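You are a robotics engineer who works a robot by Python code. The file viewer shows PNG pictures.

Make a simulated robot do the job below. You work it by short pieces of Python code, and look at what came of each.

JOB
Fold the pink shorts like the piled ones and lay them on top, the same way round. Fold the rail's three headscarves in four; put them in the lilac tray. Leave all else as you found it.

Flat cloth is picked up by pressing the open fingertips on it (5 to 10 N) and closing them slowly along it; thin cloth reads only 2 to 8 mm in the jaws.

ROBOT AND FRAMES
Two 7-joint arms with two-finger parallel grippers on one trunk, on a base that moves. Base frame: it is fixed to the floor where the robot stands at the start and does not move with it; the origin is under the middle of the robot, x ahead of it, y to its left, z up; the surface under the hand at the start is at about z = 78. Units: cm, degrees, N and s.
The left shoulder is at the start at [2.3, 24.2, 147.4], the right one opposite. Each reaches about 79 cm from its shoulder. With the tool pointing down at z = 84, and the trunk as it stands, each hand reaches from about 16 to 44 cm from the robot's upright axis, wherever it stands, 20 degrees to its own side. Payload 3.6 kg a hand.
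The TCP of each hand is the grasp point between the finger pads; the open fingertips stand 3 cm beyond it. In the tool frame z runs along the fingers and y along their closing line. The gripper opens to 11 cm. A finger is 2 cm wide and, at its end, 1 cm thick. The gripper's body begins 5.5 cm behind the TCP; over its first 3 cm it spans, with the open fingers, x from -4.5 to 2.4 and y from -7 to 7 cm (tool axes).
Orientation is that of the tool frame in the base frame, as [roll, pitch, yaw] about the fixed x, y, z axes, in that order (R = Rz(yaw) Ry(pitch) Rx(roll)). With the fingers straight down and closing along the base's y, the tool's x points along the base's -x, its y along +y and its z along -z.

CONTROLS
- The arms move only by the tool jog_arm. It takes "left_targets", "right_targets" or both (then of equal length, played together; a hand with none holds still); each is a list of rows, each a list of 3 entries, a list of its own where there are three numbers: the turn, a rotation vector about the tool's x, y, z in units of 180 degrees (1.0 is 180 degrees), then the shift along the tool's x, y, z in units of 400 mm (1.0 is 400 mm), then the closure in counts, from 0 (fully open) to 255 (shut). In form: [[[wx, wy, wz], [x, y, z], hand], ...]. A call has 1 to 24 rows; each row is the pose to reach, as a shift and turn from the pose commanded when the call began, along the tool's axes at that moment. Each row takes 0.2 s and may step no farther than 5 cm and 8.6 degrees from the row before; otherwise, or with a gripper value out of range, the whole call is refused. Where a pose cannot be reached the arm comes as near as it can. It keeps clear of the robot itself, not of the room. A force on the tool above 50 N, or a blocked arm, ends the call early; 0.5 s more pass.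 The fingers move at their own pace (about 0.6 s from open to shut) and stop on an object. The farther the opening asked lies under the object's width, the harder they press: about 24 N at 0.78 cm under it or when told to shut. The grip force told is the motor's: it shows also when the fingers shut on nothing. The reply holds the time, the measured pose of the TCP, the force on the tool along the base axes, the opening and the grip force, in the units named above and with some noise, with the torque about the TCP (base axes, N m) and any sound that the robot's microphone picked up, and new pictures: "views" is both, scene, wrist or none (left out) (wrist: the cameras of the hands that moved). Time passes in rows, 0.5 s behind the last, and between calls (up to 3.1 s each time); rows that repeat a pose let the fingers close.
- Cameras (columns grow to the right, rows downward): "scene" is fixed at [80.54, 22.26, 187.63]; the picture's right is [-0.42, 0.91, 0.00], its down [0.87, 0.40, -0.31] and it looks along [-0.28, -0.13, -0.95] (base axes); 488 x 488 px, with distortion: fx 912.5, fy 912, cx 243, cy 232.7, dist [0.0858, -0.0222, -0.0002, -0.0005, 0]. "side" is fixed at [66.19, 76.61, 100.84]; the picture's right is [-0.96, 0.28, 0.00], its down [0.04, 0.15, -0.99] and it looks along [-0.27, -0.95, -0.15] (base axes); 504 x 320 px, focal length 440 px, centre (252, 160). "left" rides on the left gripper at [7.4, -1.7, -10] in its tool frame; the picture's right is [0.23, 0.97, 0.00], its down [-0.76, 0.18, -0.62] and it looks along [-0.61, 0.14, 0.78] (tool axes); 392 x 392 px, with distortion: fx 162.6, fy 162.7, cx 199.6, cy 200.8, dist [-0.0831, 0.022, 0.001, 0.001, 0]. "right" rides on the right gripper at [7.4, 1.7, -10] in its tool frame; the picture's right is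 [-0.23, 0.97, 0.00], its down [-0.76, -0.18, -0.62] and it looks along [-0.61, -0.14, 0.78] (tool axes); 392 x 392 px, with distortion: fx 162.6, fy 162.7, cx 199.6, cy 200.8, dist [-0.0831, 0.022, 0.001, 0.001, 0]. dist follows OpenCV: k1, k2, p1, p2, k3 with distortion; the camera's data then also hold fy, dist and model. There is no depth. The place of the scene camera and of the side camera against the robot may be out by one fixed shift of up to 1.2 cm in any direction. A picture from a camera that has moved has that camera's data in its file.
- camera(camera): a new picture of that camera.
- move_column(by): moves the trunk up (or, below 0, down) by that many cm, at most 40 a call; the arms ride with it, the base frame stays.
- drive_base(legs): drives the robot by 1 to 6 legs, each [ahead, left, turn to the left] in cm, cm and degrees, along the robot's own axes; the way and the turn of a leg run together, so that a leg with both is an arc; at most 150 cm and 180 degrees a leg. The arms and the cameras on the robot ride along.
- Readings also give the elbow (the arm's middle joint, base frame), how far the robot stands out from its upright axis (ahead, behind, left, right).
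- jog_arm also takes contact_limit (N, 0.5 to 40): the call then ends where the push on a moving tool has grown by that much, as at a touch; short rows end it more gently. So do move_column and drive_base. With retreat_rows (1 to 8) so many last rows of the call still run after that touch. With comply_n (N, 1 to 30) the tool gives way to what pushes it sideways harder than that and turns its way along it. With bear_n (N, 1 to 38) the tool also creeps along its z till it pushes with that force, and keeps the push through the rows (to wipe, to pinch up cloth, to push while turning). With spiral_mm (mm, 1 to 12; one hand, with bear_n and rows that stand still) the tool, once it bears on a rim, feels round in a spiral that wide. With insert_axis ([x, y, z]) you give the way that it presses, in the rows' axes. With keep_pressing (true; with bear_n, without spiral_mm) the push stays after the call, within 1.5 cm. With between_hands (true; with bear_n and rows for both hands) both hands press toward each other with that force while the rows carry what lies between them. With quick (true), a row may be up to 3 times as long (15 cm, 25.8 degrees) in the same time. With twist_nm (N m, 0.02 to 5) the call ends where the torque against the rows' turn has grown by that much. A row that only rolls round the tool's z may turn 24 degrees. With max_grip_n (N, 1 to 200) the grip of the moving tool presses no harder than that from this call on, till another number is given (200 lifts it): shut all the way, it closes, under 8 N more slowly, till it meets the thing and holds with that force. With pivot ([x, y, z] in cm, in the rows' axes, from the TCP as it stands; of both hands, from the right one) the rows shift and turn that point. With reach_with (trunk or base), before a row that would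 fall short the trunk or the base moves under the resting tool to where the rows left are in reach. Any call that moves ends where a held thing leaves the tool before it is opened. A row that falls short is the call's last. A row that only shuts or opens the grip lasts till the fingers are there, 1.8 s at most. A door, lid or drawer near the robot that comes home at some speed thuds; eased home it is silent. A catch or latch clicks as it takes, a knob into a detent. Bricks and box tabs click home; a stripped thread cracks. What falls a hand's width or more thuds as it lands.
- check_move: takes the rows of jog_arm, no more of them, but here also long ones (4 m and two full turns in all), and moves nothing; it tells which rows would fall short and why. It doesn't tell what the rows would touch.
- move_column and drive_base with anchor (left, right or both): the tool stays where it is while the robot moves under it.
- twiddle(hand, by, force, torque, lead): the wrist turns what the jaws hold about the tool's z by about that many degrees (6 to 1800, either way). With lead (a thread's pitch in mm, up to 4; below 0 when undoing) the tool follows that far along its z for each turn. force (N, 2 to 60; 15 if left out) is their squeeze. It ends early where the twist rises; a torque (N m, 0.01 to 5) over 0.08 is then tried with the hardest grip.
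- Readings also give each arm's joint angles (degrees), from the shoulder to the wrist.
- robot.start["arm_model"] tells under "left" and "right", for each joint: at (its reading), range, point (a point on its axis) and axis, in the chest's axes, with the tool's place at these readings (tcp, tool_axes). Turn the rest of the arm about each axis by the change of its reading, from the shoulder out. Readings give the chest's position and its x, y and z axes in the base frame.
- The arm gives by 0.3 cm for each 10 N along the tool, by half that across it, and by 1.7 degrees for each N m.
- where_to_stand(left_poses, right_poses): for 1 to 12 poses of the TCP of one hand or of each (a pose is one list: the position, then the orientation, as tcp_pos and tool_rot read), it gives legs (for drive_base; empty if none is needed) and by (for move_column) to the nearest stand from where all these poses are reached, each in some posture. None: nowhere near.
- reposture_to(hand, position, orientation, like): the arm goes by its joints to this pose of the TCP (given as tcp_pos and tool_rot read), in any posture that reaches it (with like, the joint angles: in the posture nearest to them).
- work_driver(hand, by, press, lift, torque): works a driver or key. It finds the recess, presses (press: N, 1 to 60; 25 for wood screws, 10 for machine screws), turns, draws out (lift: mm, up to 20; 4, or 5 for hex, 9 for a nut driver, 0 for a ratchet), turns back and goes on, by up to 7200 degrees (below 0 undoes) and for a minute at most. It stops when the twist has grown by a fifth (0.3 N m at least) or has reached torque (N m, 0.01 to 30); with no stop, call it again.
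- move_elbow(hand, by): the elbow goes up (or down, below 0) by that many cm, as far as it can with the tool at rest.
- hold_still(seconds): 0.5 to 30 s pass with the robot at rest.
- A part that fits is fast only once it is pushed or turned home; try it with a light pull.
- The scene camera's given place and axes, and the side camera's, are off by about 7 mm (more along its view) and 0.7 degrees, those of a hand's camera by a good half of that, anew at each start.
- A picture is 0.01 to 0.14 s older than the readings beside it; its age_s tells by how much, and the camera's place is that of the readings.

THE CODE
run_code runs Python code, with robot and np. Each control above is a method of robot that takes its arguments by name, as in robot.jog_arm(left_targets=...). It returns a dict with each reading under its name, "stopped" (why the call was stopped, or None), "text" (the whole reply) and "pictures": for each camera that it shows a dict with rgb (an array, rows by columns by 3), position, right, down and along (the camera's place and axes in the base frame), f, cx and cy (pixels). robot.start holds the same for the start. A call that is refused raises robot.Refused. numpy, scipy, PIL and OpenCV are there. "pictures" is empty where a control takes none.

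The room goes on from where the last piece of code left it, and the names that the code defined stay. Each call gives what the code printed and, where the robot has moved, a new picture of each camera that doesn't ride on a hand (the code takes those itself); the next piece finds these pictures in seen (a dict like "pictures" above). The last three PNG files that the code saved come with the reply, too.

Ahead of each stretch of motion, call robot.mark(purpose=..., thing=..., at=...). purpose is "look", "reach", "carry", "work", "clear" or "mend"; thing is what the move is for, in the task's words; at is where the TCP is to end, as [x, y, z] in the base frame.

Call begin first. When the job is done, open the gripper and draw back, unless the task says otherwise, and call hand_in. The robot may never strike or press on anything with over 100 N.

Request:
begin()

```text
The code runs in /workdir/runs/start0.
time: 0.0
left_tcp_pos: [37.38, 28.98, 100.51]
left_tool_rot: [-180.0, -0.5, -179.8]
left_wrist_force: [0.0, 0.0, 0.0]
left_ft_torque: [0.0, 0.0, 0.0]
left_opening: 11.0
left_finger_force: 0.1
left_joint angles: [8.5, -4.6, 13.4, 94.4, 38.3, -126.7, 31.2]
left_elbow: [9.41, 22.31, 116.89]
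right_tcp_pos: [39.38, -10.77, 93.19]
right_tool_rot: [-179.9, -0.3, -180.0]
right_wrist_force: [0.0, 0.0, 0.0]
right_ft_torque: [0.0, 0.0, 0.0]
right_opening: 11.0
right_finger_force: 0.0
right_joint angles: [60.3, 15.4, -114.1, 68.7, -126.9, 60.9, -129.5]
right_elbow: [28.3, -29.9, 130.81]
trunk travel left (down, up): [-58.7, 17.6]
robot x, y, heading: [0.29, 0.24, -0.2]
stands out: [46.0, 27.0, 36.0, 38.0]
chest position: [0.38, 0.01, 147.34]
chest axes: [[1.0, 0.0, -0.009], [0.0, 1.0, 0.0], [0.009, 0.0, 1.0]]
at 0 s; pictures: scene, side
```

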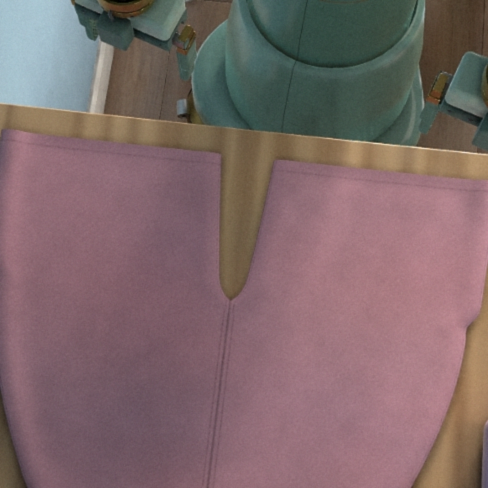

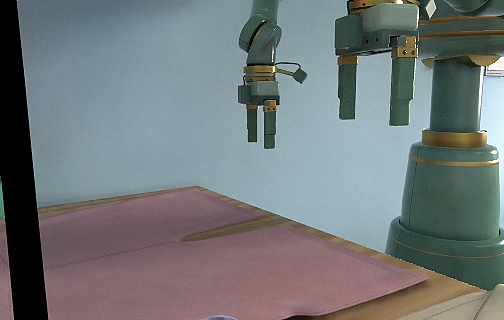

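```python
from PIL import Image
import json
print({k:v for k,v in robot.start.items() if k not in ('pictures','text')})
pics={}
for c in ['scene','side','left','right']:
    r=robot.camera(camera=c)
    p=r['pictures'][c]; pics[c]=p
    print(c,{k:v for k,v in p.items() if k!='rgb'})
def save(p,name,s=2):
    im=Image.fromarray(p['rgb'] if isinstance(p,dict) else p)
    im=im.resize((int(im.width*s),int(im.height*s)),Image.LANCZOS); im.save(name)
save(pics['left'],'l.png',2.5); save(pics['right'],'r.png',2.5); save(pics['side'],'side.png',2)
```

```text
{'stopped': None, 'time': 0.0, 'left_tcp_pos': [37.38, 28.98, 100.51], 'left_tool_rot': [-180.0, -0.5, -179.8], 'left_wrist_force': [0.0, 0.0, 0.0], 'left_ft_torque': [0.0, 0.0, 0.0], 'left_opening': 11.0, 'left_finger_force': 0.1, 'left_joint angles': [8.5, -4.6, 13.4, 94.4, 38.3, -126.7, 31.2], 'left_elbow': [9.41, 22.31, 116.89], 'right_tcp_pos': [39.38, -10.77, 93.19], 'right_tool_rot': [-179.9, -0.3, -180.0], 'right_wrist_force': [0.0, 0.0, 0.0], 'right_ft_torque': [0.0, 0.0, 0.0], 'right_opening': 11.0, 'right_finger_force': 0.0, 'right_joint angles': [60.3, 15.4, -114.1, 68.7, -126.9, 60.9, -129.5], 'right_elbow': [28.3, -29.9, 130.81], 'trunk travel left (down, up)': [-58.7, 17.6], 'robot x, y, heading': [0.29, 0.24, -0.2], 'stands out': [46.0, 27.0, 36.0, 38.0], 'chest position': [0.38, 0.01, 147.34], 'chest axes': [[1.0, 0.0, -0.009], [0.0, 1.0, 0.0], [0.009, 0.0, 1.0]], 'arm_model': {'left': {'at': [8.46, -4.61, 13.41, 94.36, 38.35, -126.71, 31.18], 'range': [[-66.0, 170.0], [-23.0, 147.0], [-147.0, 147.0], [2.0, 144.0], [-164.0, 164.0], [-164.0, 164.0], [-172.0, 172.0]], 'point': [[1.95, 17.36, 0.03], [1.95, 24.17, 0.03], [3.32, 23.42, -9.2], [9.35, 22.33, -30.37], [18.75, 24.33, -31.37], [37.37, 28.96, -27.46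], [37.38, 28.97, -32.96]], 'axis': [[0.0, -1.0, 0.0], [0.9891, 0.0, 0.1474], [-0.147, 0.0804, 0.9859], [0.2178, -0.9696, 0.1115], [-0.9509, -0.2366, -0.1996], [-0.4458, -0.7432, 0.4989], [-0.0014, -0.0008, 1.0]], 'slides': [False, False, False, False, False, False, False], 'tcp': [37.4, 28.98, -46.46], 'tool_axes': [[-1.0, -0.0043, -0.0014], [-0.0043, 1.0, 0.0008], [0.0014, 0.0008, -1.0]]}, 'right': {'at': [60.3, 15.42, -114.05, 68.69, -126.91, 60.88, -129.54], 'range': [[-66.0, 170.0], [-23.0, 147.0], [-147.0, 147.0], [2.0, 144.0], [-164.0, 164.0], [-164.0, 164.0], [-172.0, 172.0]], 'point': [[1.95, -17.37, 0.03], [1.95, -24.17, 0.02], [9.79, -26.66, -4.44], [28.11, -29.9, -16.25], [33.25, -24.89, -22.72], [39.38, -10.72, -34.77], [39.4, -10.73, -40.27]], 'axis': [[0.0, -1.0, 0.0], [-0.4951, 0.0, -0.8688], [0.8375, -0.2659, -0.4773], [0.5463, 0.3929, 0.7397], [0.3129, 0.7235, -0.6153], [-0.6656, 0.5505, -0.504], [0.0039, -0.0021, -1.0]], 'slides': [False, False, False, False, False, False, False], 'tcp': [39.46, -10.76, -53.77], 'tool_axes': [[-1.0, 0.0005, -0.0039], [0.0005, 1.0, -0.0021], [0.0039, -0.0021, -1.0]]}}}
scene {'position': array([ 80.54,  22.26, 187.63]), 'right': array([-0.4168,  0.909 ,  0.    ]), 'down': array([ 0.8652,  0.3967, -0.3066]), 'along': array([-0.2787, -0.1278, -0.9518]), 'f': 912.5, 'cx': 243.0, 'cy': 232.7, 'fy': 912.0, 'dist': array([ 0.0858, -0.0222, -0.0002, -0.0005,  0.    ]), 'model': 'radial', 'age_s': 0.106}
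side {'position': array([ 66.19,  76.61, 100.84]), 'right': array([-0.9606,  0.2779,  0.    ]), 'down': array([ 0.0424,  0.1467, -0.9883]), 'along': array([-0.2747, -0.9493, -0.1527]), 'f': 439.6, 'cx': 252.0, 'cy': 160.0, 'age_s': 0.104}
left {'position': array([ 30.03,  27.21, 110.6 ]), 'right': array([-0.2314,  0.9729,  0.0022]), 'down': array([0.7655, 0.1806, 0.6176]), 'along': array([ 0.6004,  0.1446, -0.7866]), 'f': 162.6, 'cx': 199.6, 'cy': 200.8, 'fy': 162.7, 'dist': array([-0.0831,  0.022 ,  0.001 ,  0.001 ,  0.    ]), 'model': 'radial', 'age_s': 0.101}
right {'position': array([ 32.04,  -8.98, 103.15]), 'right': array([ 0.2274,  0.9738, -0.0033]), 'down': array([ 0.7646, -0.1765,  0.6198]), 'along': array([ 0.6031, -0.1434, -0.7847]), 'f': 162.6, 'cx': 199.6, 'cy': 200.8, 'fy': 162.7, 'dist': array([-0.0831,  0.022 ,  0.001 ,  0.001 ,  0.    ]), 'model': 'radial', 'age_s': 0.118}
at 0 s; pictures: l.png, r.png, side.png
```

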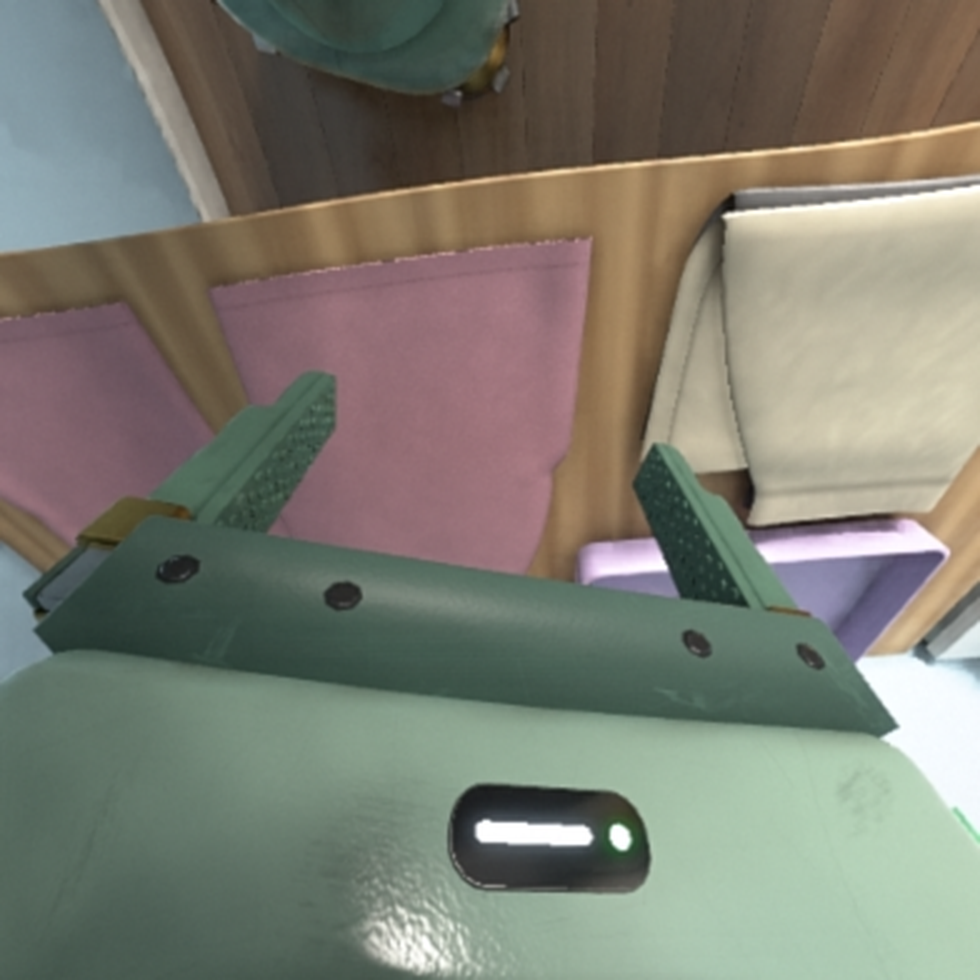

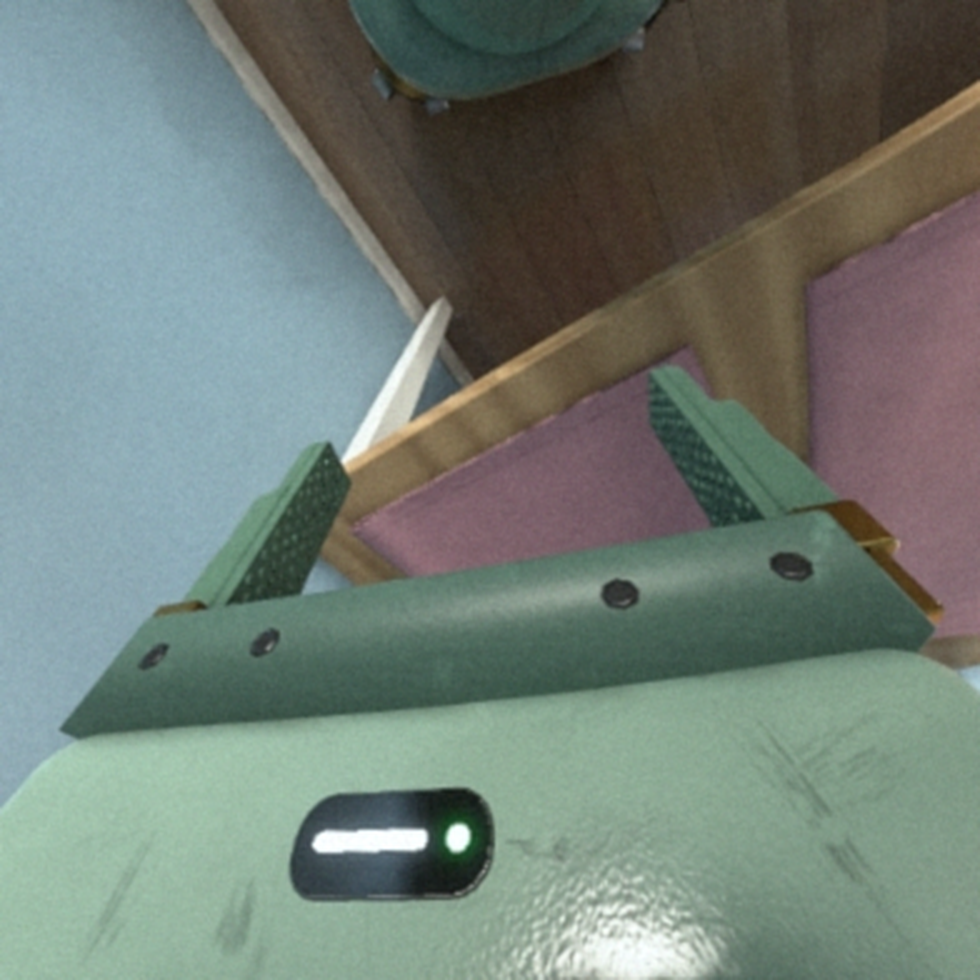

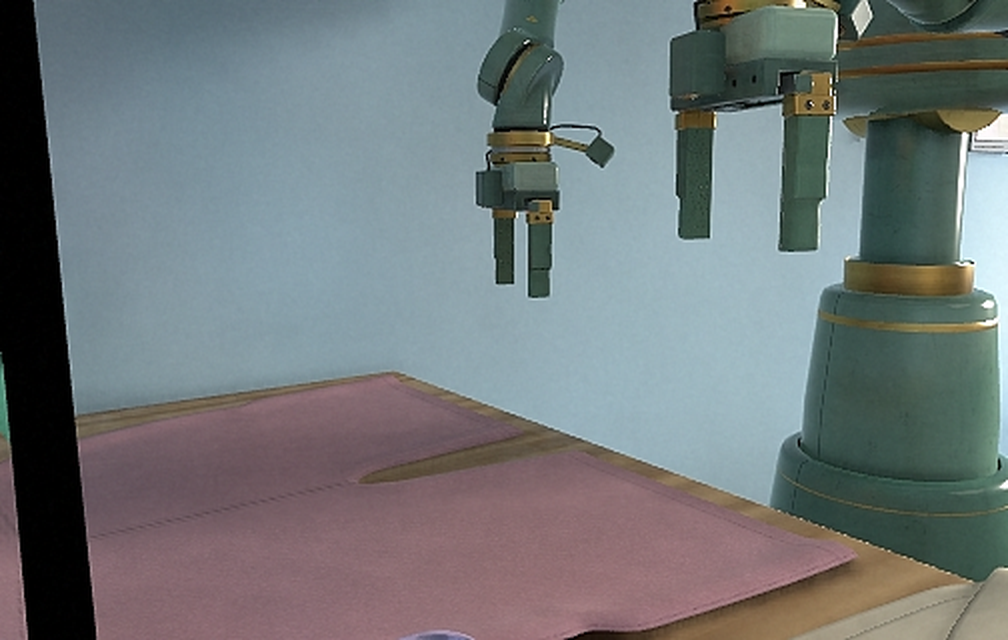

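```python
import cv2
from scipy.spatial.transform import Rotation as Rot
from PIL import ImageDraw
def Kd(p):
    K=np.array([[p['f'],0,p['cx']],[0,p.get('fy',p['f']),p['cy']],[0,0,1.]])
    d=np.array(p.get('dist',np.zeros(5)),float)
    return K,d
def Rc(p):
    R=np.array([p['right'],p['down'],p['along']],float)
    return R
def ray(p,u,v):
    K,d=Kd(p)
    x=cv2.undistortPointsIter(np.array([[[u,v]]],float),K,d,None,None,(cv2.TERM_CRITERIA_COUNT|cv2.TERM_CRITERIA_EPS,100,1e-9))[0,0]
    r=Rc(p).T@np.array([x[0],x[1],1.]); return r/np.linalg.norm(r)
def bp(p,u,v,z=78.):
    r=ray(p,u,v); o=np.array(p['position'],float)
    return o+r*(z-o[2])/r[2]
def proj(p,P):
    P=np.atleast_2d(np.array(P,float)); K,d=Kd(p)
    c=(P-np.array(p['position']))@Rc(p).T
    z=np.maximum(c[:,2],1e-3); x=c[:,0]/z; y=c[:,1]/z; r2=x*x+y*y
    k=1+d[0]*r2+d[1]*r2**2+d[4]*r2**3
    xd=x*k+2*d[2]*x*y+d[3]*(r2+2*x*x); yd=y*k+d[2]*(r2+2*y*y)+2*d[3]*x*y
    uv=np.stack([K[0,0]*xd+K[0,2],K[1,1]*yd+K[1,2]],1)
    bad=(c[:,2]<=0.01)|(r2>(4.5 if p['f']<200 else 1.0))
    uv[bad]=-1e4
    return uv
def tri(obs):
    A=np.zeros((3,3)); b=np.zeros(3)
    for p,u,v in obs:
        r=ray(p,u,v); M=np.eye(3)-np.outer(r,r); A+=M; b+=M@np.array(p['position'])
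    X=np.linalg.solve(A,b)
    res=[np.linalg.norm((np.eye(3)-np.outer(ray(p,u,v),ray(p,u,v)))@(X-np.array(p['position']))) for p,u,v in obs]
    return X,np.round(res,2)
def ortho(p,xr,yr,z=78.,s=8,name=None,grid=10):
    # x up, y left
    xs=np.arange(xr[1],xr[0],-1/s); ys=np.arange(yr[1],yr[0],-1/s)
    X,Y=np.meshgrid(xs,ys,indexing='ij')
    uv=proj(p,np.stack([X.ravel(),Y.ravel(),np.full(X.size,z)],1)).reshape(X.shape+(2,)).astype(np.float32)
    im=Image.fromarray(cv2.remap(p['rgb'],uv[...,0],uv[...,1],cv2.INTER_CUBIC))
    d=ImageDraw.Draw(im)
    if grid:
        for x in range(int(np.ceil(xr[0]/grid))*grid,int(xr[1])+1,grid):
            r=(xr[1]-x)*s; d.line([(0,r),(im.width,r)],fill=(255,255,0),width=1); d.text((2,r+2),str(x),fill=(255,255,255))
        for y in range(int(np.ceil(yr[0]/grid))*grid,int(yr[1])+1,grid):
            c=(yr[1]-y)*s; d.line([(c,0),(c,im.height)],fill=(255,255,0),width=1); d.text((c+2,2),str(y),fill=(255,255,255))
    if name: im.save(name)
    return im
pics0=dict(pics)
ortho(pics['scene'],(0,110),(-50,80),name='o1.png')
ortho(pics['left'],(-10,110),(-30,110),name='o2.png',s=7)
ortho(pics['right'],(0,110),(-60,60),name='o3.png')
```

```text
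at 0 s; pictures: o1.png, o2.png, o3.png
```

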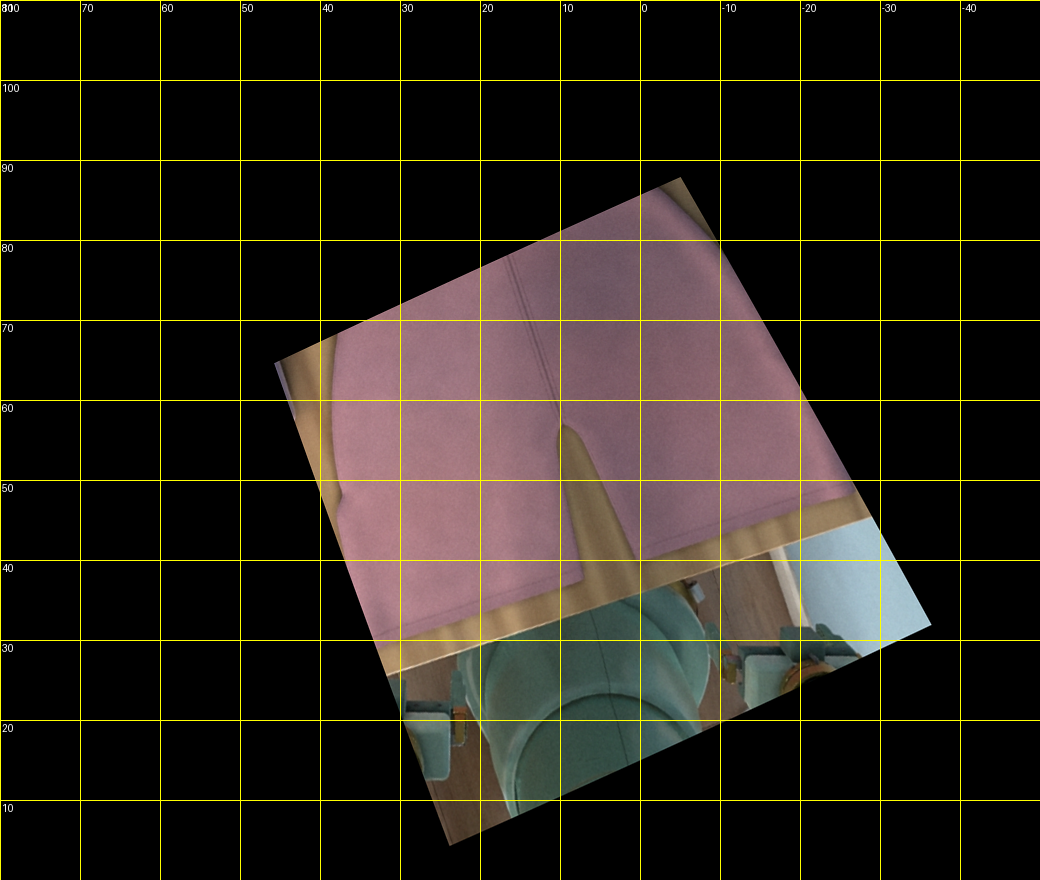

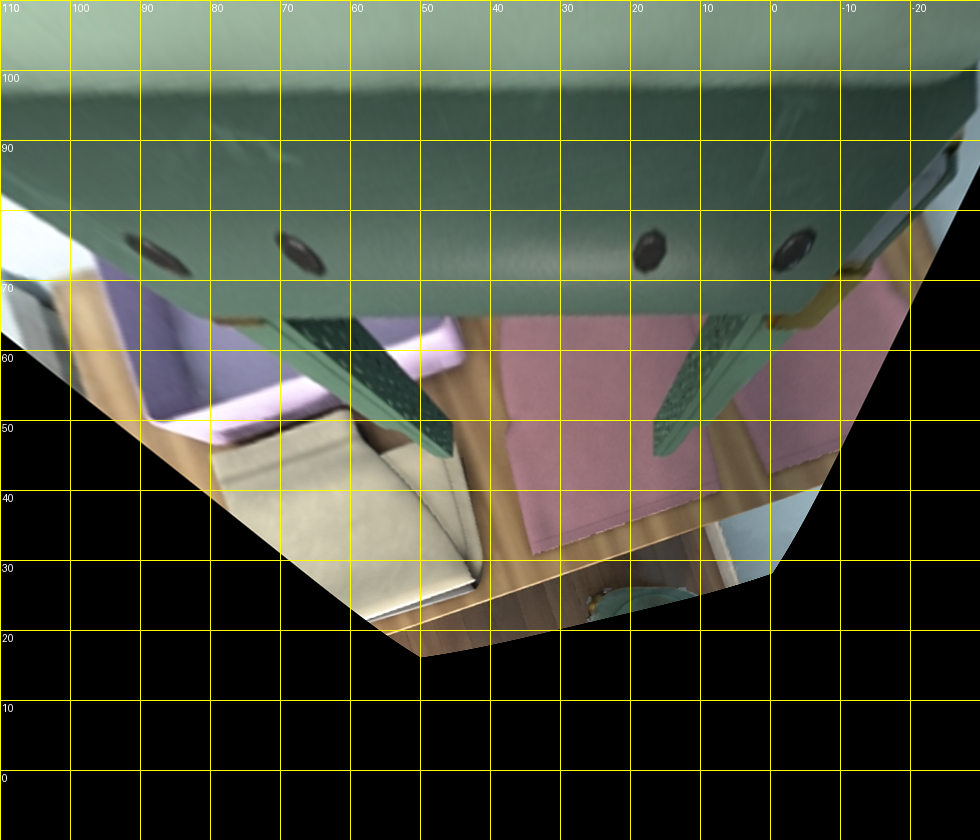

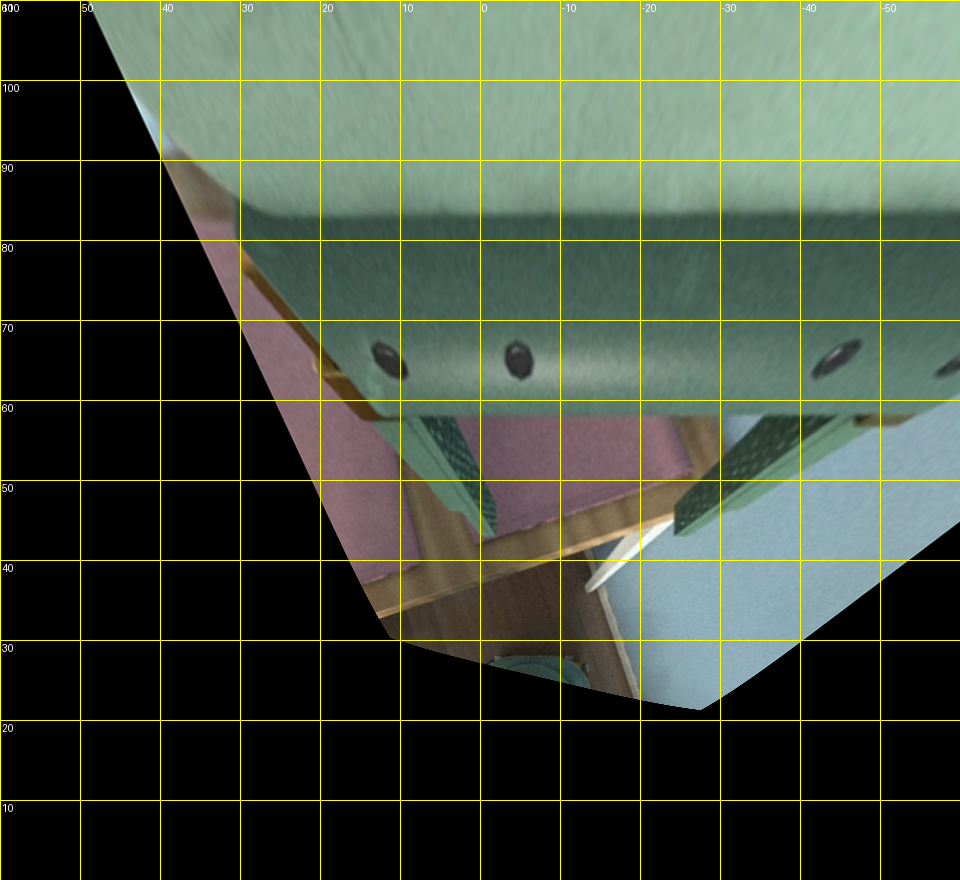

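```python
from scipy.spatial.transform import Slerp
R0=np.diag([-1.,1.,-1.])
def rz(a): return Rot.from_euler('z',a,degrees=True).as_matrix()
def ry(a): return Rot.from_euler('y',a,degrees=True).as_matrix()
def rx(a): return Rot.from_euler('x',a,degrees=True).as_matrix()
def rpy2R(r): return Rot.from_euler('xyz',r,degrees=True).as_matrix()
def R2rpy(R): return Rot.from_matrix(R).as_euler('xyz',degrees=True)
def tool(yaw=0,tilt=0,spin=0,side=0): return rz(yaw)@ry(-tilt)@rx(side)@rz(spin)@R0
S=dict(robot.start); G={'left':0,'right':0}
def upd(r):
    for k,v in r.items():
        if k not in('pictures',): S[k]=v
    return r
def cur(h): return np.array(S[h+'_tcp_pos'],float), rpy2R(S[h+'_tool_rot'])
def row(p0,Rr0,p,R,g):
    w=Rot.from_matrix(Rr0.T@R).as_rotvec()/np.pi
    t=Rr0.T@(np.array(p,float)-p0)/40.
    return [[float(a) for a in w],[float(a) for a in t],int(round(g))]
def show(r=None):
    r=r or S
    print('t',S['time'],'stopped',S.get('stopped'),'base',S['robot x, y, heading'],'chest',S['chest position'])
    for h in('left','right'):
        print(' ',h,S[h+'_tcp_pos'],S[h+'_tool_rot'],'F',S[h+'_wrist_force'],'open',S[h+'_opening'],'gf',S[h+'_finger_force'],'elb',S[h+'_elbow'],'q',S[h+'_joint angles'])
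def check(**kw):
    a={}
    for h,L in kw.items():
        p0,Rr=cur(h); a[h+'_targets']=[row(p0,Rr,p,R,G[h]) for p,R in L]
    r=robot.check_move(**a); return r
r=check(left=[([38,36,128],tool(35,30))]); print(r['text']); print([k for k in r])
```

```text
every row is in reach
['stopped', 'text', 'every row is in reach', 'pictures']
at 0 s; pictures: scene, side
```

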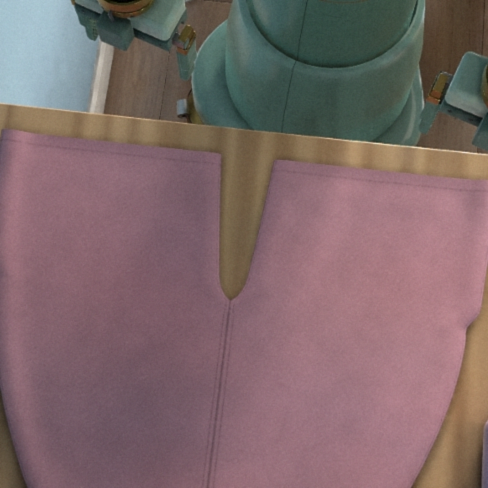

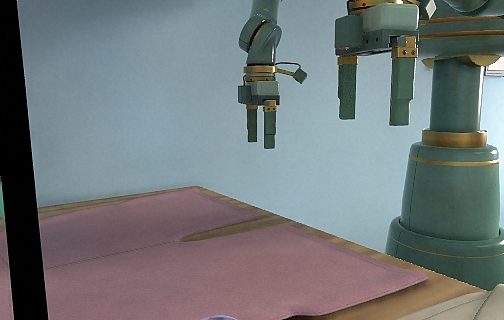

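```python
from scipy.interpolate import PchipInterpolator, CubicSpline
def dense(p0,Rr0,g0,wps,n=400):
    # wps: list of (pos,R,grip|None); returns function of s in [0,len(wps)]
    P=[np.array(p0,float)]+[np.array(w[0],float) for w in wps]
    Rs=[Rr0]+[w[1] for w in wps]; gs=[g0]
    for w in wps: gs.append(w[2] if len(w)>2 and w[2] is not None else gs[-1])
    return np.array(P),Rs,np.array(gs,float)
def plan(wp,step=4.0,astep=7.0,ease=True,smooth=True,start=None):
    D={}
    for h,w in wp.items():
        p0,Rr=start[h] if start else cur(h)
        D[h]=dense(p0,Rr,G[h],w)
    n=len(next(iter(wp.values())))
    L=np.zeros(n)
    for h,(P,Rs,gs) in D.items():
        for i in range(n):
            a=np.degrees(Rot.from_matrix(Rs[i].T@Rs[i+1]).magnitude())
            L[i]=max(L[i],np.linalg.norm(P[i+1]-P[i])/step,a/astep,0.05)
    T=np.r_[0,np.cumsum(L)]
    F={}
    for h,(P,Rs,gs) in D.items():
        fp=PchipInterpolator(T,P) if smooth and n>1 else (lambda t,P=P: np.stack([np.interp(t,T,P[:,k]) for k in range(3)],-1))
        F[h]=(fp,Slerp(T,Rot.from_matrix(np.array(Rs))),gs)
    # arc-length reparametrise
    tt=np.linspace(0,T[-1],600); tt[-1]=T[-1]; dl=np.zeros(599)
    for h,(fp,fr,gs) in F.items():
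        dl=np.maximum(dl,np.linalg.norm(np.diff(fp(tt),axis=0),axis=1)/step)
        rr=fr(tt); dl=np.maximum(dl,np.degrees((rr[:-1].inv()*rr[1:]).magnitude())/astep)
    dl=np.maximum(dl,1e-6); A=np.r_[0,np.cumsum(dl)]; tot=A[-1]
    if ease and tot>1.2:
        N=int(np.ceil(tot+1.0)); w=np.ones(N); w[0]=w[-1]=0.5
    else:
        N=max(1,int(np.ceil(tot))); w=np.ones(N)
    a=np.cumsum(w)/w.sum()*tot
    ts=np.clip(np.interp(a,A,tt),0,T[-1])
    out={}
    for h,(fp,fr,gs) in F.items():
        out[h]=[(np.array(fp(np.array([t]))[0]),fr(t).as_matrix(),float(np.interp(t,T,gs))) for t in ts]
    return out
def play(pl,views=None,start=None,**kw):
    N=len(next(iter(pl.values()))); base={h:(start[h] if start else cur(h)) for h in pl}
    k=int(np.ceil(N/24)); cuts=np.linspace(0,N,k+1).round().astype(int)
    for a,b in zip(cuts[:-1],cuts[1:]):
        args={h+'_targets':[row(*base[h],*x) for x in pl[h][a:b]] for h in pl}
        if views and b==N: args['views']=views
        r=upd(robot.jog_arm(**args,**kw))
        for h in pl: G[h]=int(round(pl[h][b-1][2])); base[h]=pl[h][b-1][:2]
        if r['stopped']: print('STOPPED',r['stopped']); break
    global last; last=r
    return r
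def move(step=4.0,astep=7.0,ease=True,smooth=True,opts=None,**wp):
    return play(plan(wp,step,astep,ease,smooth),**(opts or {}))
def cam(c):
    return robot.camera(camera=c)['pictures'][c]
def saveflip(p,name,s=2.5):
    save(np.ascontiguousarray(p['rgb'][::-1,::-1]),name,s)
robot.mark(purpose='look',thing='piled shorts, rail and lilac tray',at=[38,40,126])
r=move(left=[([38,40,126],tool(28,32))]); print(r['text'])
L1=cam('left'); saveflip(L1,'l.png',3)
ortho(L1,(0,130),(-40,120),name='o2.png',s=6)
```

```text
time: 2.1
left_tcp_pos: [37.95, 40.0, 125.99]
left_tool_rot: [180.0, 32.1, -152.0]
left_wrist_force: [0.0, 0.0, 0.0]
left_ft_torque: [-0.01, 0.0, 0.0]
left_opening: 11.0
left_finger_force: 0.1
left_joint angles: [24.3, -8.7, 30.9, 133.0, 46.1, -153.6, 47.7]
left_elbow: [17.1, 20.89, 119.92]
right_tcp_pos: [39.36, -10.8, 93.19]
right_tool_rot: [-179.9, -0.3, -180.0]
right_wrist_force: [-0.4, -0.1, 0.2]
right_ft_torque: [0.01, -0.06, 0.0]
right_opening: 11.0
right_finger_force: 0.1
right_joint angles: [60.3, 15.5, -114.1, 68.7, -126.9, 60.9, -129.6]
right_elbow: [28.3, -29.9, 130.81]
left joints allow a turn about the tool's z of: [240.0, -20.0]
trunk travel left (down, up): [-58.7, 17.6]
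robot x, y, heading: [0.29, 0.24, -0.2]
stands out: [46.0, 27.0, 47.0, 38.0]
chest position: [0.38, -0.01, 147.35]
chest axes: [[1.0, 0.0, -0.009], [0.0, 1.0, 0.0001], [0.009, -0.0001, 1.0]]
at 2 s; pictures: scene, side, l.png, o2.png
```

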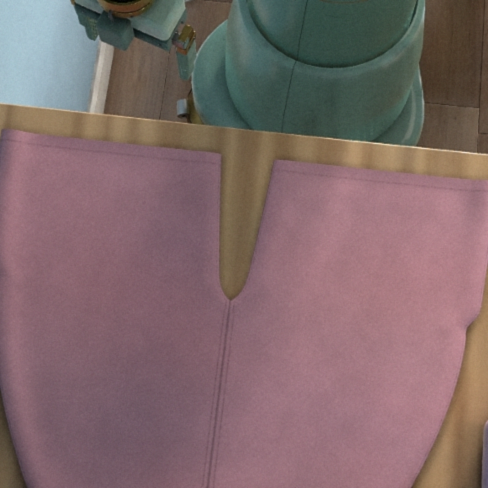

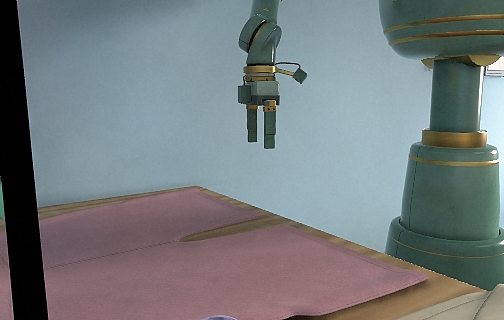

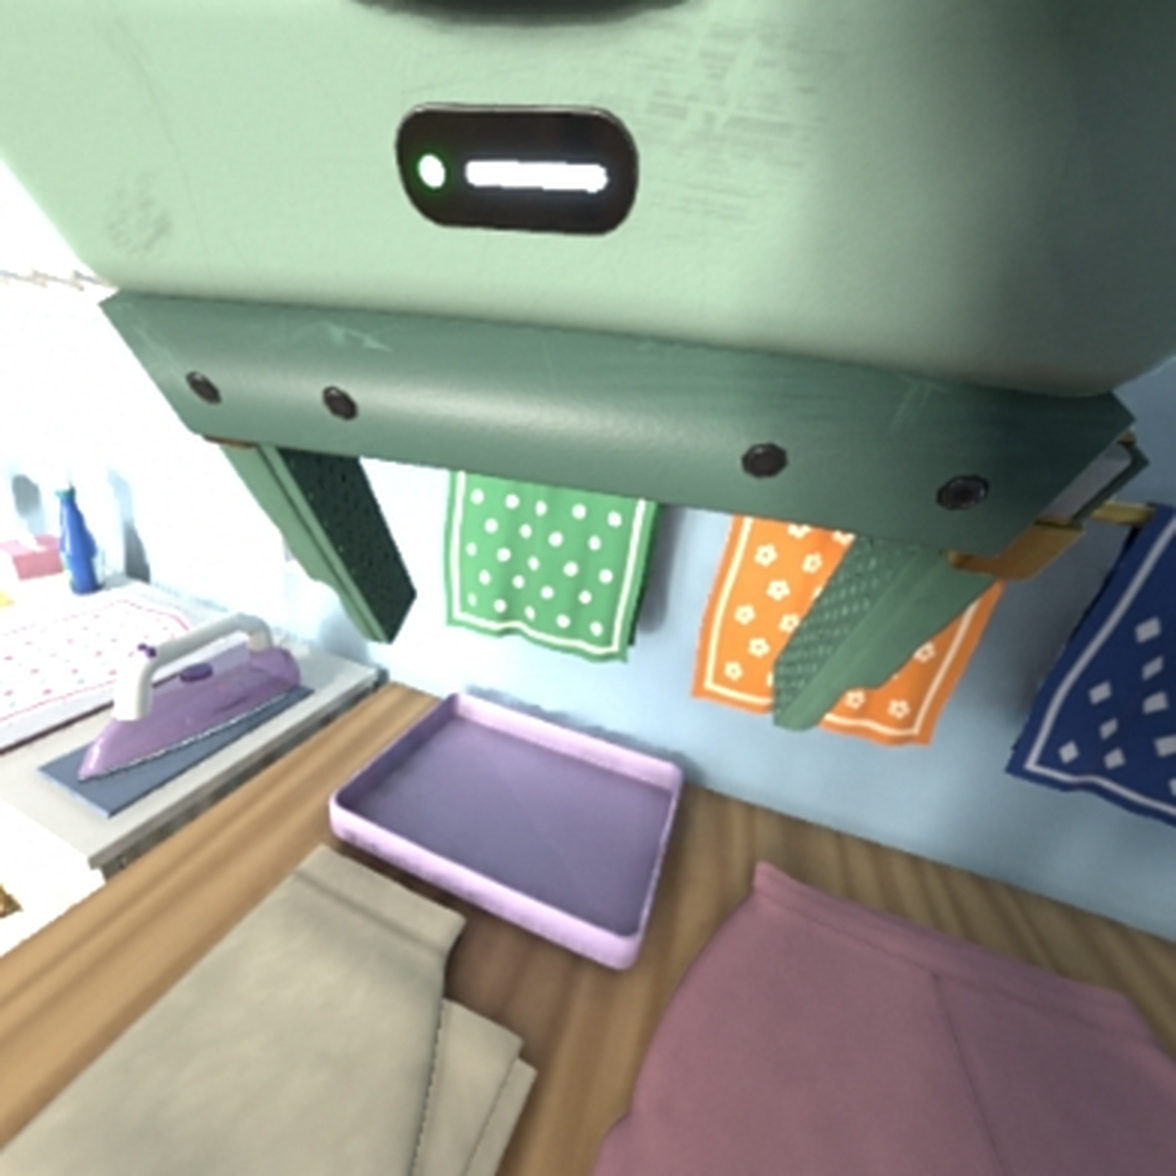

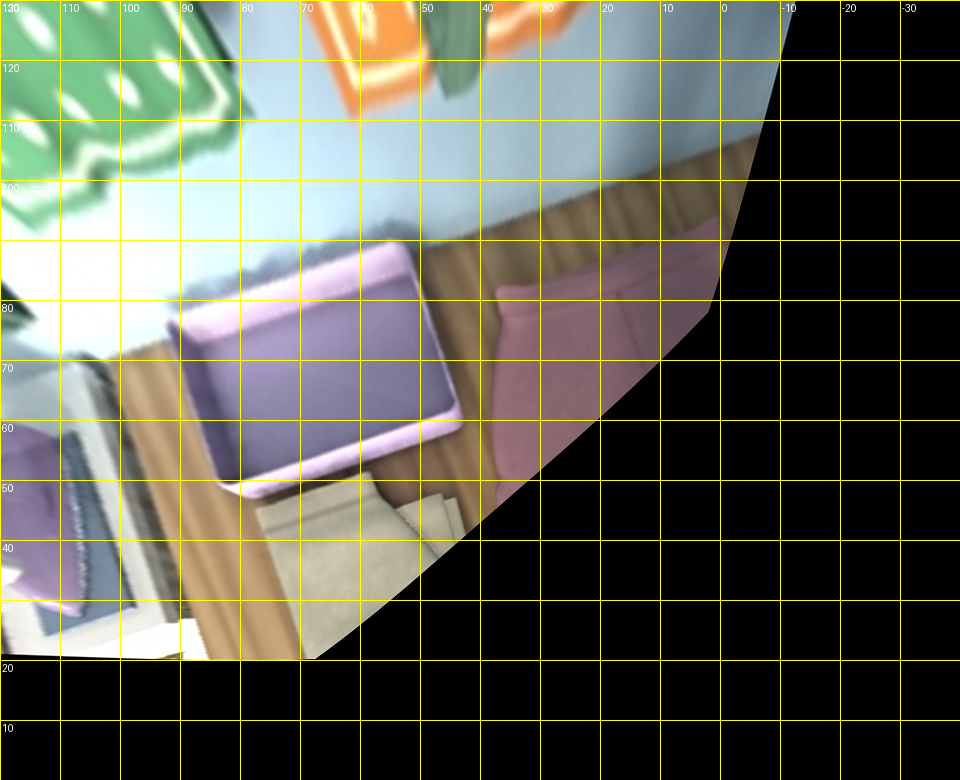

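```python
sc=pics0['scene']
a=bp(sc,0,103.5); b=bp(sc,487,153.5); print(a,b,np.degrees(np.arctan2(a[0]-b[0],b[1]-a[1])))
TH=18.2
def T2B(u,v,z): return rz(TH)@np.array([u,v,z],float)
def B2T(P): return rz(-TH)@np.array(P,float)
def bpT(p,u,v,z=78.): return np.round(B2T(bp(p,u,v,z)),1)
def orthoT(p,ur,vr,z=78.,s=8,name=None,grid=10,plane='z'):
    us=np.arange(ur[1],ur[0],-1/s); vs=np.arange(vr[1],vr[0],-1/s)
    U,V=np.meshgrid(us,vs,indexing='ij')
    if plane=='z': Q=np.stack([U.ravel(),V.ravel(),np.full(U.size,z)],1)
    elif plane=='u': Q=np.stack([np.full(U.size,z),V.ravel(),U.ravel()],1)
    uv=proj(p,Q@rz(TH).T).reshape(U.shape+(2,)).astype(np.float32)
    im=Image.fromarray(cv2.remap(p['rgb'],uv[...,0],uv[...,1],cv2.INTER_CUBIC)).convert('RGBA')
    ov=Image.new('RGBA',im.size,(0,0,0,0)); d=ImageDraw.Draw(ov)
    if grid:
        for x in range(int(np.ceil(ur[0]/grid))*grid,int(ur[1])+1,grid):
            r=(ur[1]-x)*s; d.line([(0,r),(im.width,r)],fill=(255,255,0,90),width=1); d.text((2,r+2),str(x),fill=(255,255,255,255))
        for y in range(int(np.ceil(vr[0]/grid))*grid,int(vr[1])+1,grid):
            c=(vr[1]-y)*s; d.line([(c,0),(c,im.height)],fill=(255,255,0,90),width=1); d.text((c+2,2),str(y),fill=(255,255,255,255))
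    im=Image.alpha_composite(im,ov).convert('RGB')
    if name: im.save(name)
    return im
Lp,Rp=pics0['left'],pics0['right']
print('wall floor line',[bpT(Rp,u/2.5,v/2.5,0) for u,v in[(212,0),(400,275),(470,380)]],[bpT(Lp,u/2.5,v/2.5,0) for u,v in[(125,0),(228,215)]])
print('table leg foot',bpT(Rp,443/2.5,300/2.5,0))
print('base outline',[bpT(Lp,u/2.5,v/2.5,10) for u,v in[(260,45),(340,80),(420,95),(480,70),(505,20)]])
# triangulate shorts corners
print(tri([(sc,221,153),(Rp,692/2.5,349/2.5),(Lp,122/2.5,303/2.5)]), tri([(sc,275,160),(Rp,808/2.5,284/2.5),(Lp,212/2.5,289/2.5),(pics0['side'],288,225)]))
print(tri([(sc,230,300),(pics0['side'],177,240)]))
orthoT(sc,(25,100),(-50,30),s=12,name='o1.png')
orthoT(L1,(25,105),(-35,85),s=9,name='o2.png')
orthoT(L1,(80,140),(-40,90),z=89,s=8,name='o3.png',plane='u')
def pose6(u,v,z,R): return [float(a) for a in T2B(u,v,z)]+[float(a) for a in R2rpy(rz(TH)@R)]
for P in [pose6(86,8,81,tool(0,0)),pose6(86,8,81,tool(0,35)),pose6(88,8,120,tool(0,90))]:
    try: print(robot.where_to_stand(left_poses=[P])['text'])
    except Exception as e: print(e)
```

```text
[ 45.53049969 -28.85723875  78.        ] [25.55410452 31.68378139 78.        ] 18.26106226323465
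wall floor line [array([-21.7, -46.4,   0. ]), array([ 28.6, -46.1,   0. ]), array([ 58.1, -46.5,   0. ])] [array([  2.2, -48.6,   0. ]), array([ 33.7, -46.3,   0. ])]
table leg foot [ 38.3 -40.9   0. ]
base outline [array([ 11. , -23.1,  10. ]), array([ 16.5, -10.5,  10. ]), array([19.9,  3.5, 10. ]), array([17.6, 14.8, 10. ]), array([12. , 19.7, 10. ])]
(array([41.36167756,  0.79096696, 79.65063531]), array([0.94, 0.63, 0.84])) (array([39.31927963,  7.39883105, 78.42732894]), array([1.34, 0.4 , 0.66, 0.55]))
(array([58.0878187 ,  9.719493  , 78.10435541]), array([1.01, 1.01]))
code5:37: UserWarning: Gimbal lock detected. Setting third angle to zero since it is not possible to uniquely determine all angles.
  for P in [pose6(86,8,81,tool(0,0)),pose6(86,8,81,tool(0,35)),pose6(88,8,120,tool(0,90))]:
legs: [[30.0, 0.0, 0.0]]
by: -30.0
legs: [[7.5, 0.0, 0.0]]
by: -50.0
legs: [[15.0, 0.0, 0.0]]
by: -10.0
at 2 s; pictures: scene, side, o1.png, o2.png, o3.png
```

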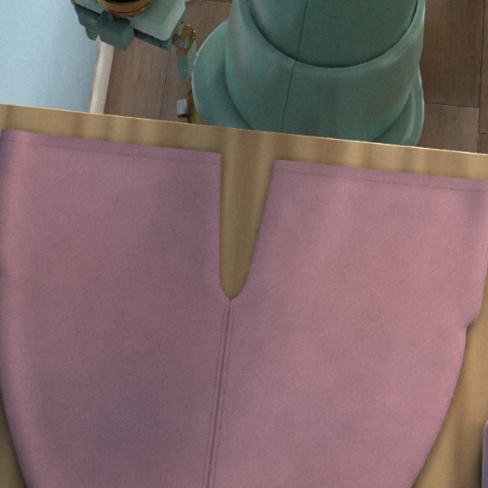

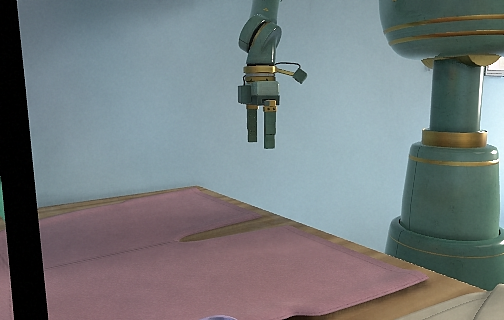

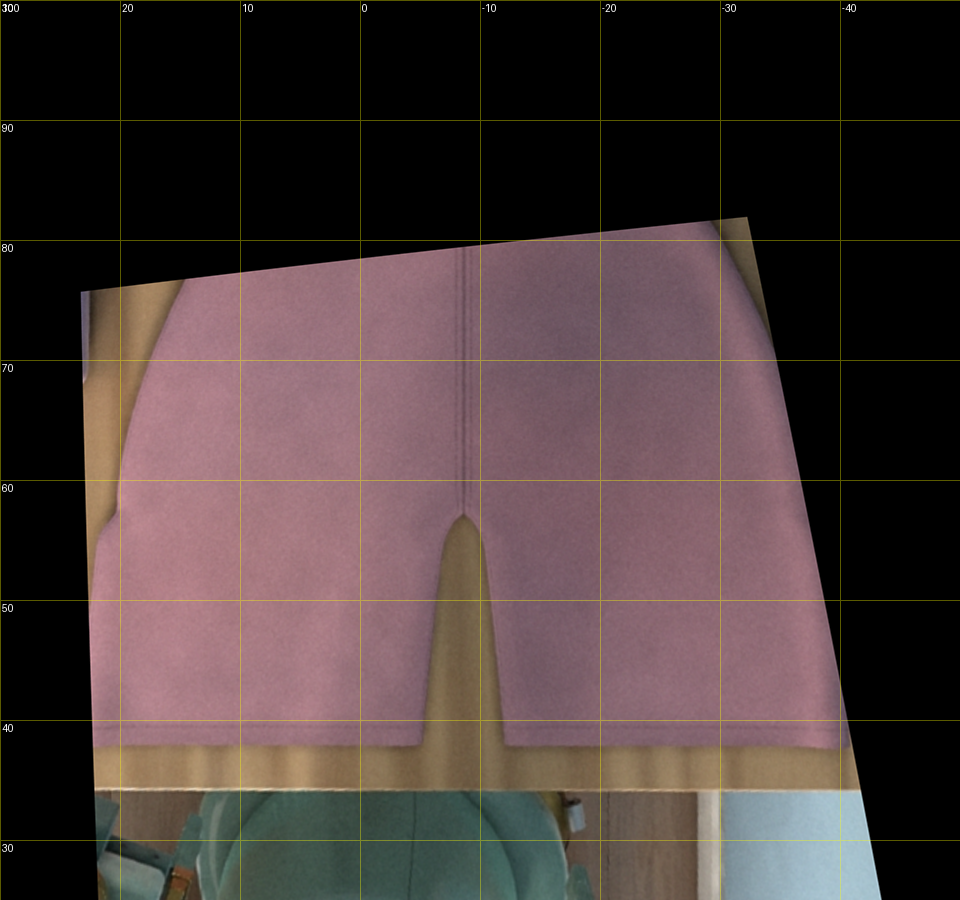

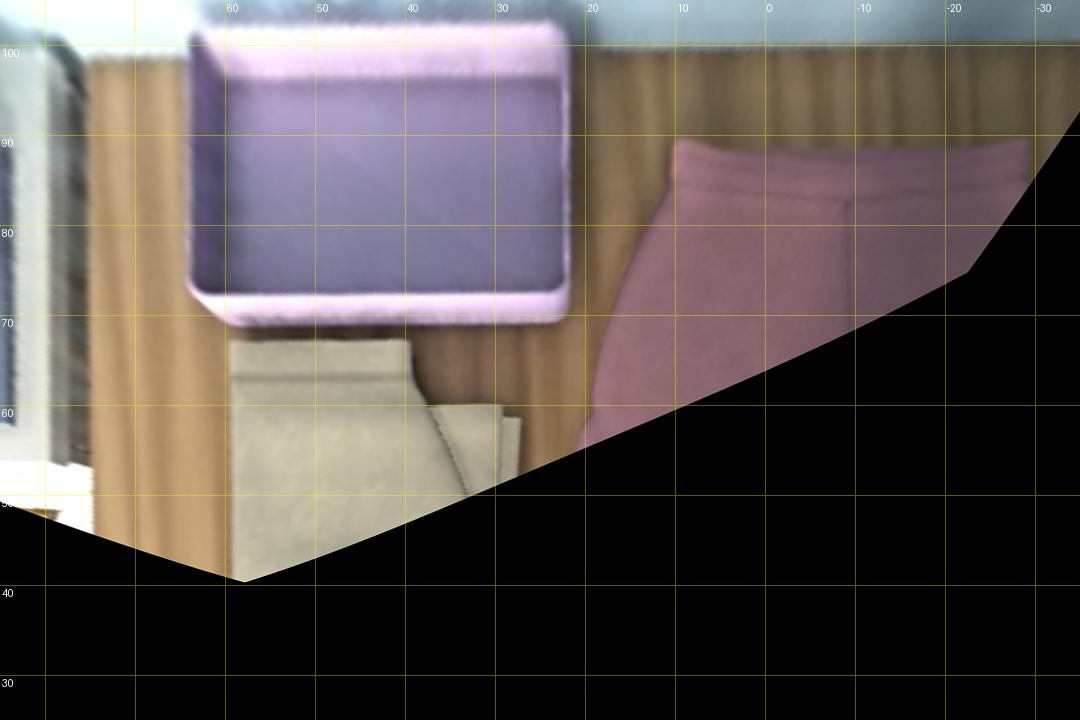

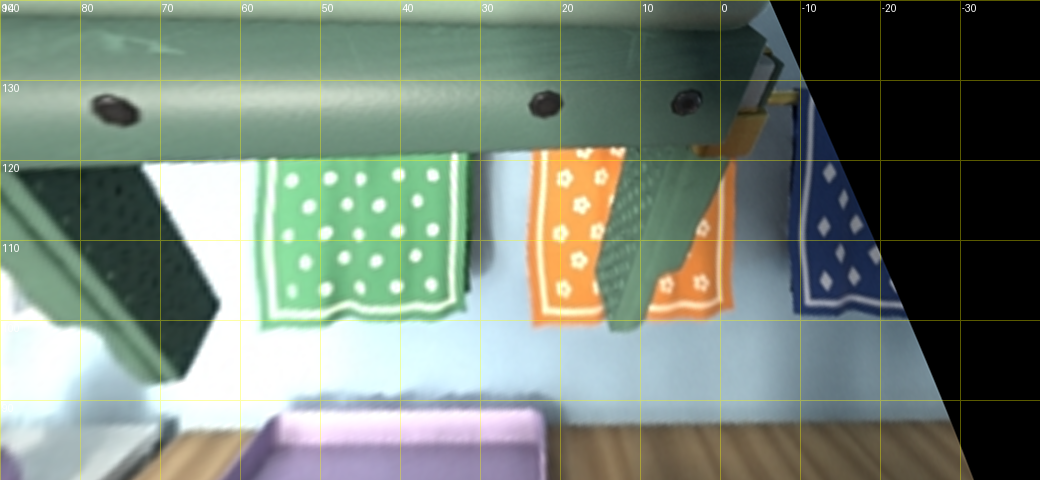

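```python
import warnings; warnings.filterwarnings('ignore')
sd=pics0['side']
for z in (60,70,78,85,90,100,108,115): print(z,proj(sd,[[0.3,0.2,z]]).round(0),proj(sd,[[0.3+10*0.76,0.2-10*0.65,z]]).round(0))
for z in (81,100,128):
  for x in range(44,100,4):
    P=[float(x),24.,float(z)]+[float(a) for a in R2rpy(tool(0,0 if z<120 else 80))]
    r=robot.where_to_stand(left_poses=[P]); print(z,x,r['text'].replace('\n',' '))
```

```text
60 [[443. 280.]] [[395. 272.]]
70 [[446. 236.]] [[398. 230.]]
78 [[448. 200.]] [[400. 196.]]
85 [[451. 168.]] [[401. 165.]]
90 [[452. 144.]] [[402. 142.]]
100 [[456.  96.]] [[405.  96.]]
108 [[458.  57.]] [[407.  58.]]
115 [[461.  21.]] [[409.  24.]]
81 44 legs: [] by: -20.0
81 48 legs: [] by: -30.0
81 52 legs: [] by: -30.0
81 56 legs: [] by: -40.0
81 60 legs: [[7.5, 0.0, 0.0]] by: -30.0
81 64 legs: [] by: -50.0
81 68 legs: [[15.0, 0.0, 0.0]] by: -30.0
81 72 legs: [[15.0, 0.0, 0.0]] by: -40.0
81 76 legs: [[7.5, 0.0, 0.0], [0.0, 0.0, -15.0]] by: -50.0
81 80 legs: [[22.5, -7.5, 0.0]] by: -40.0
81 84 legs: [[22.5, -7.5, 0.0], [0.0, 0.0, -15.0]] by: -40.0
81 88 legs: [[30.0, 0.0, 0.0], [0.0, 0.0, -15.0]] by: -30.0
81 92 legs: [[22.5, 0.0, 0.0], [0.0, 0.0, -30.0]] by: -40.0
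81 96 legs: [[22.5, 0.0, 0.0], [0.0, 0.0, -30.0]] by: -40.0
100 44 legs: [] by: -10.0
100 48 legs: [] by: -10.0
100 52 legs: [] by: -20.0
100 56 legs: [[15.0, 0.0, 0.0]] by: 0.0
100 60 legs: [[7.5, 0.0, 0.0]] by: -20.0
100 64 legs: [[22.5, 0.0, 0.0]] by: 0.0
100 68 legs: [[22.5, 0.0, 0.0]] by: -10.0
100 72 legs: [[22.5, 0.0, 0.0]] by: -20.0
100 76 legs: [[22.5, 0.0, 0.0]] by: -30.0
100 80 legs: [[22.5, 0.0, 0.0], [0.0, 0.0, -15.0]] by: -20.0
100 84 legs: [[30.0, 0.0, 0.0]] by: -30.0
100 88 legs: [[30.0, 0.0, 0.0], [0.0, 0.0, -15.0]] by: -30.0
100 92 legs: [[30.0, 0.0, 0.0], [0.0, 0.0, -15.0]] by: -30.0
100 96 legs: [[22.5, 15.0, 0.0], [0.0, 0.0, -60.0]] by: -30.0
128 44 legs: [] by: 0.0
128 48 legs: [] by: 0.0
128 52 legs: [] by: 0.0
128 56 legs: [] by: 0.0
128 60 legs: [] by: 0.0
128 64 legs: [] by: 0.0
128 68 legs: [] by: -10.0
128 72 legs: [[7.5, 0.0, 0.0]] by: 0.0
128 76 legs: [[7.5, 0.0, 0.0]] by: -10.0
128 80 legs: [[15.0, 0.0, 0.0]] by: 0.0
128 84 legs: [[15.0, 0.0, 0.0]] by: -10.0
128 88 legs: [[22.5, 0.0, 0.0]] by: 0.0
128 92 legs: [[22.5, 0.0, 0.0]] by: -10.0
128 96 legs: [[22.5, 0.0, 0.0], [0.0, 0.0, -15.0]] by: -10.0
at 2 s; pictures: scene, side
```

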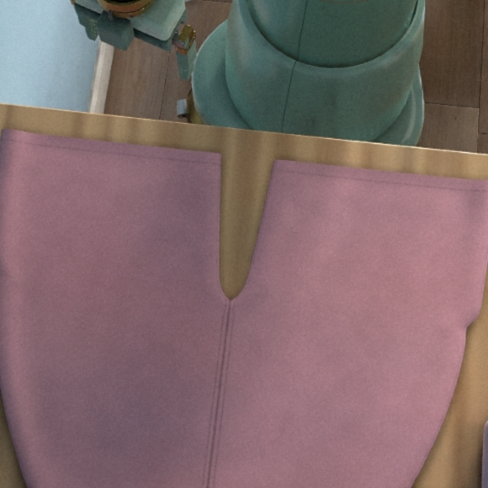

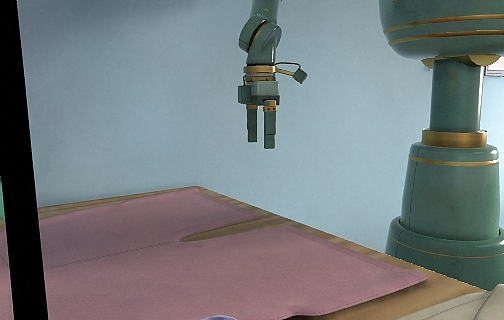

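```python
def crop(p,c0,r0,c1,r1,s,name,flip=False):
    a=p['rgb'][r0:r1,c0:c1]
    if flip: a=a[::-1,::-1]
    save(np.ascontiguousarray(a),name,s)
crop(Lp,240,50,392,230,6,'a.png',True)
crop(sd,400,260,504,320,9,'b.png')
orthoT(Lp,(28,72),(15,65),z=81,s=20,name='c.png',grid=5)
print('waist R corner',B2T(tri([(Lp,748/2.5,527/2.5),(L1,391-466/3,391-917/3)])[0]))
print('waist L corner',B2T(tri([(Lp,933/2.5,510/2.5),(L1,391-322/3,391-845/3)])[0]))
print('tray near R',B2T(tri([(Lp,580/2.5,550/2.5),(L1,391-636/3,391-942/3)])[0]))
```

```text
waist R corner [64.82840811 38.35109827 81.94790116]
waist L corner [64.03048223 56.15417639 82.41735864]
tray near R [73.97520757 22.80196761 75.03076674]
at 2 s; pictures: a.png, b.png, c.png
```

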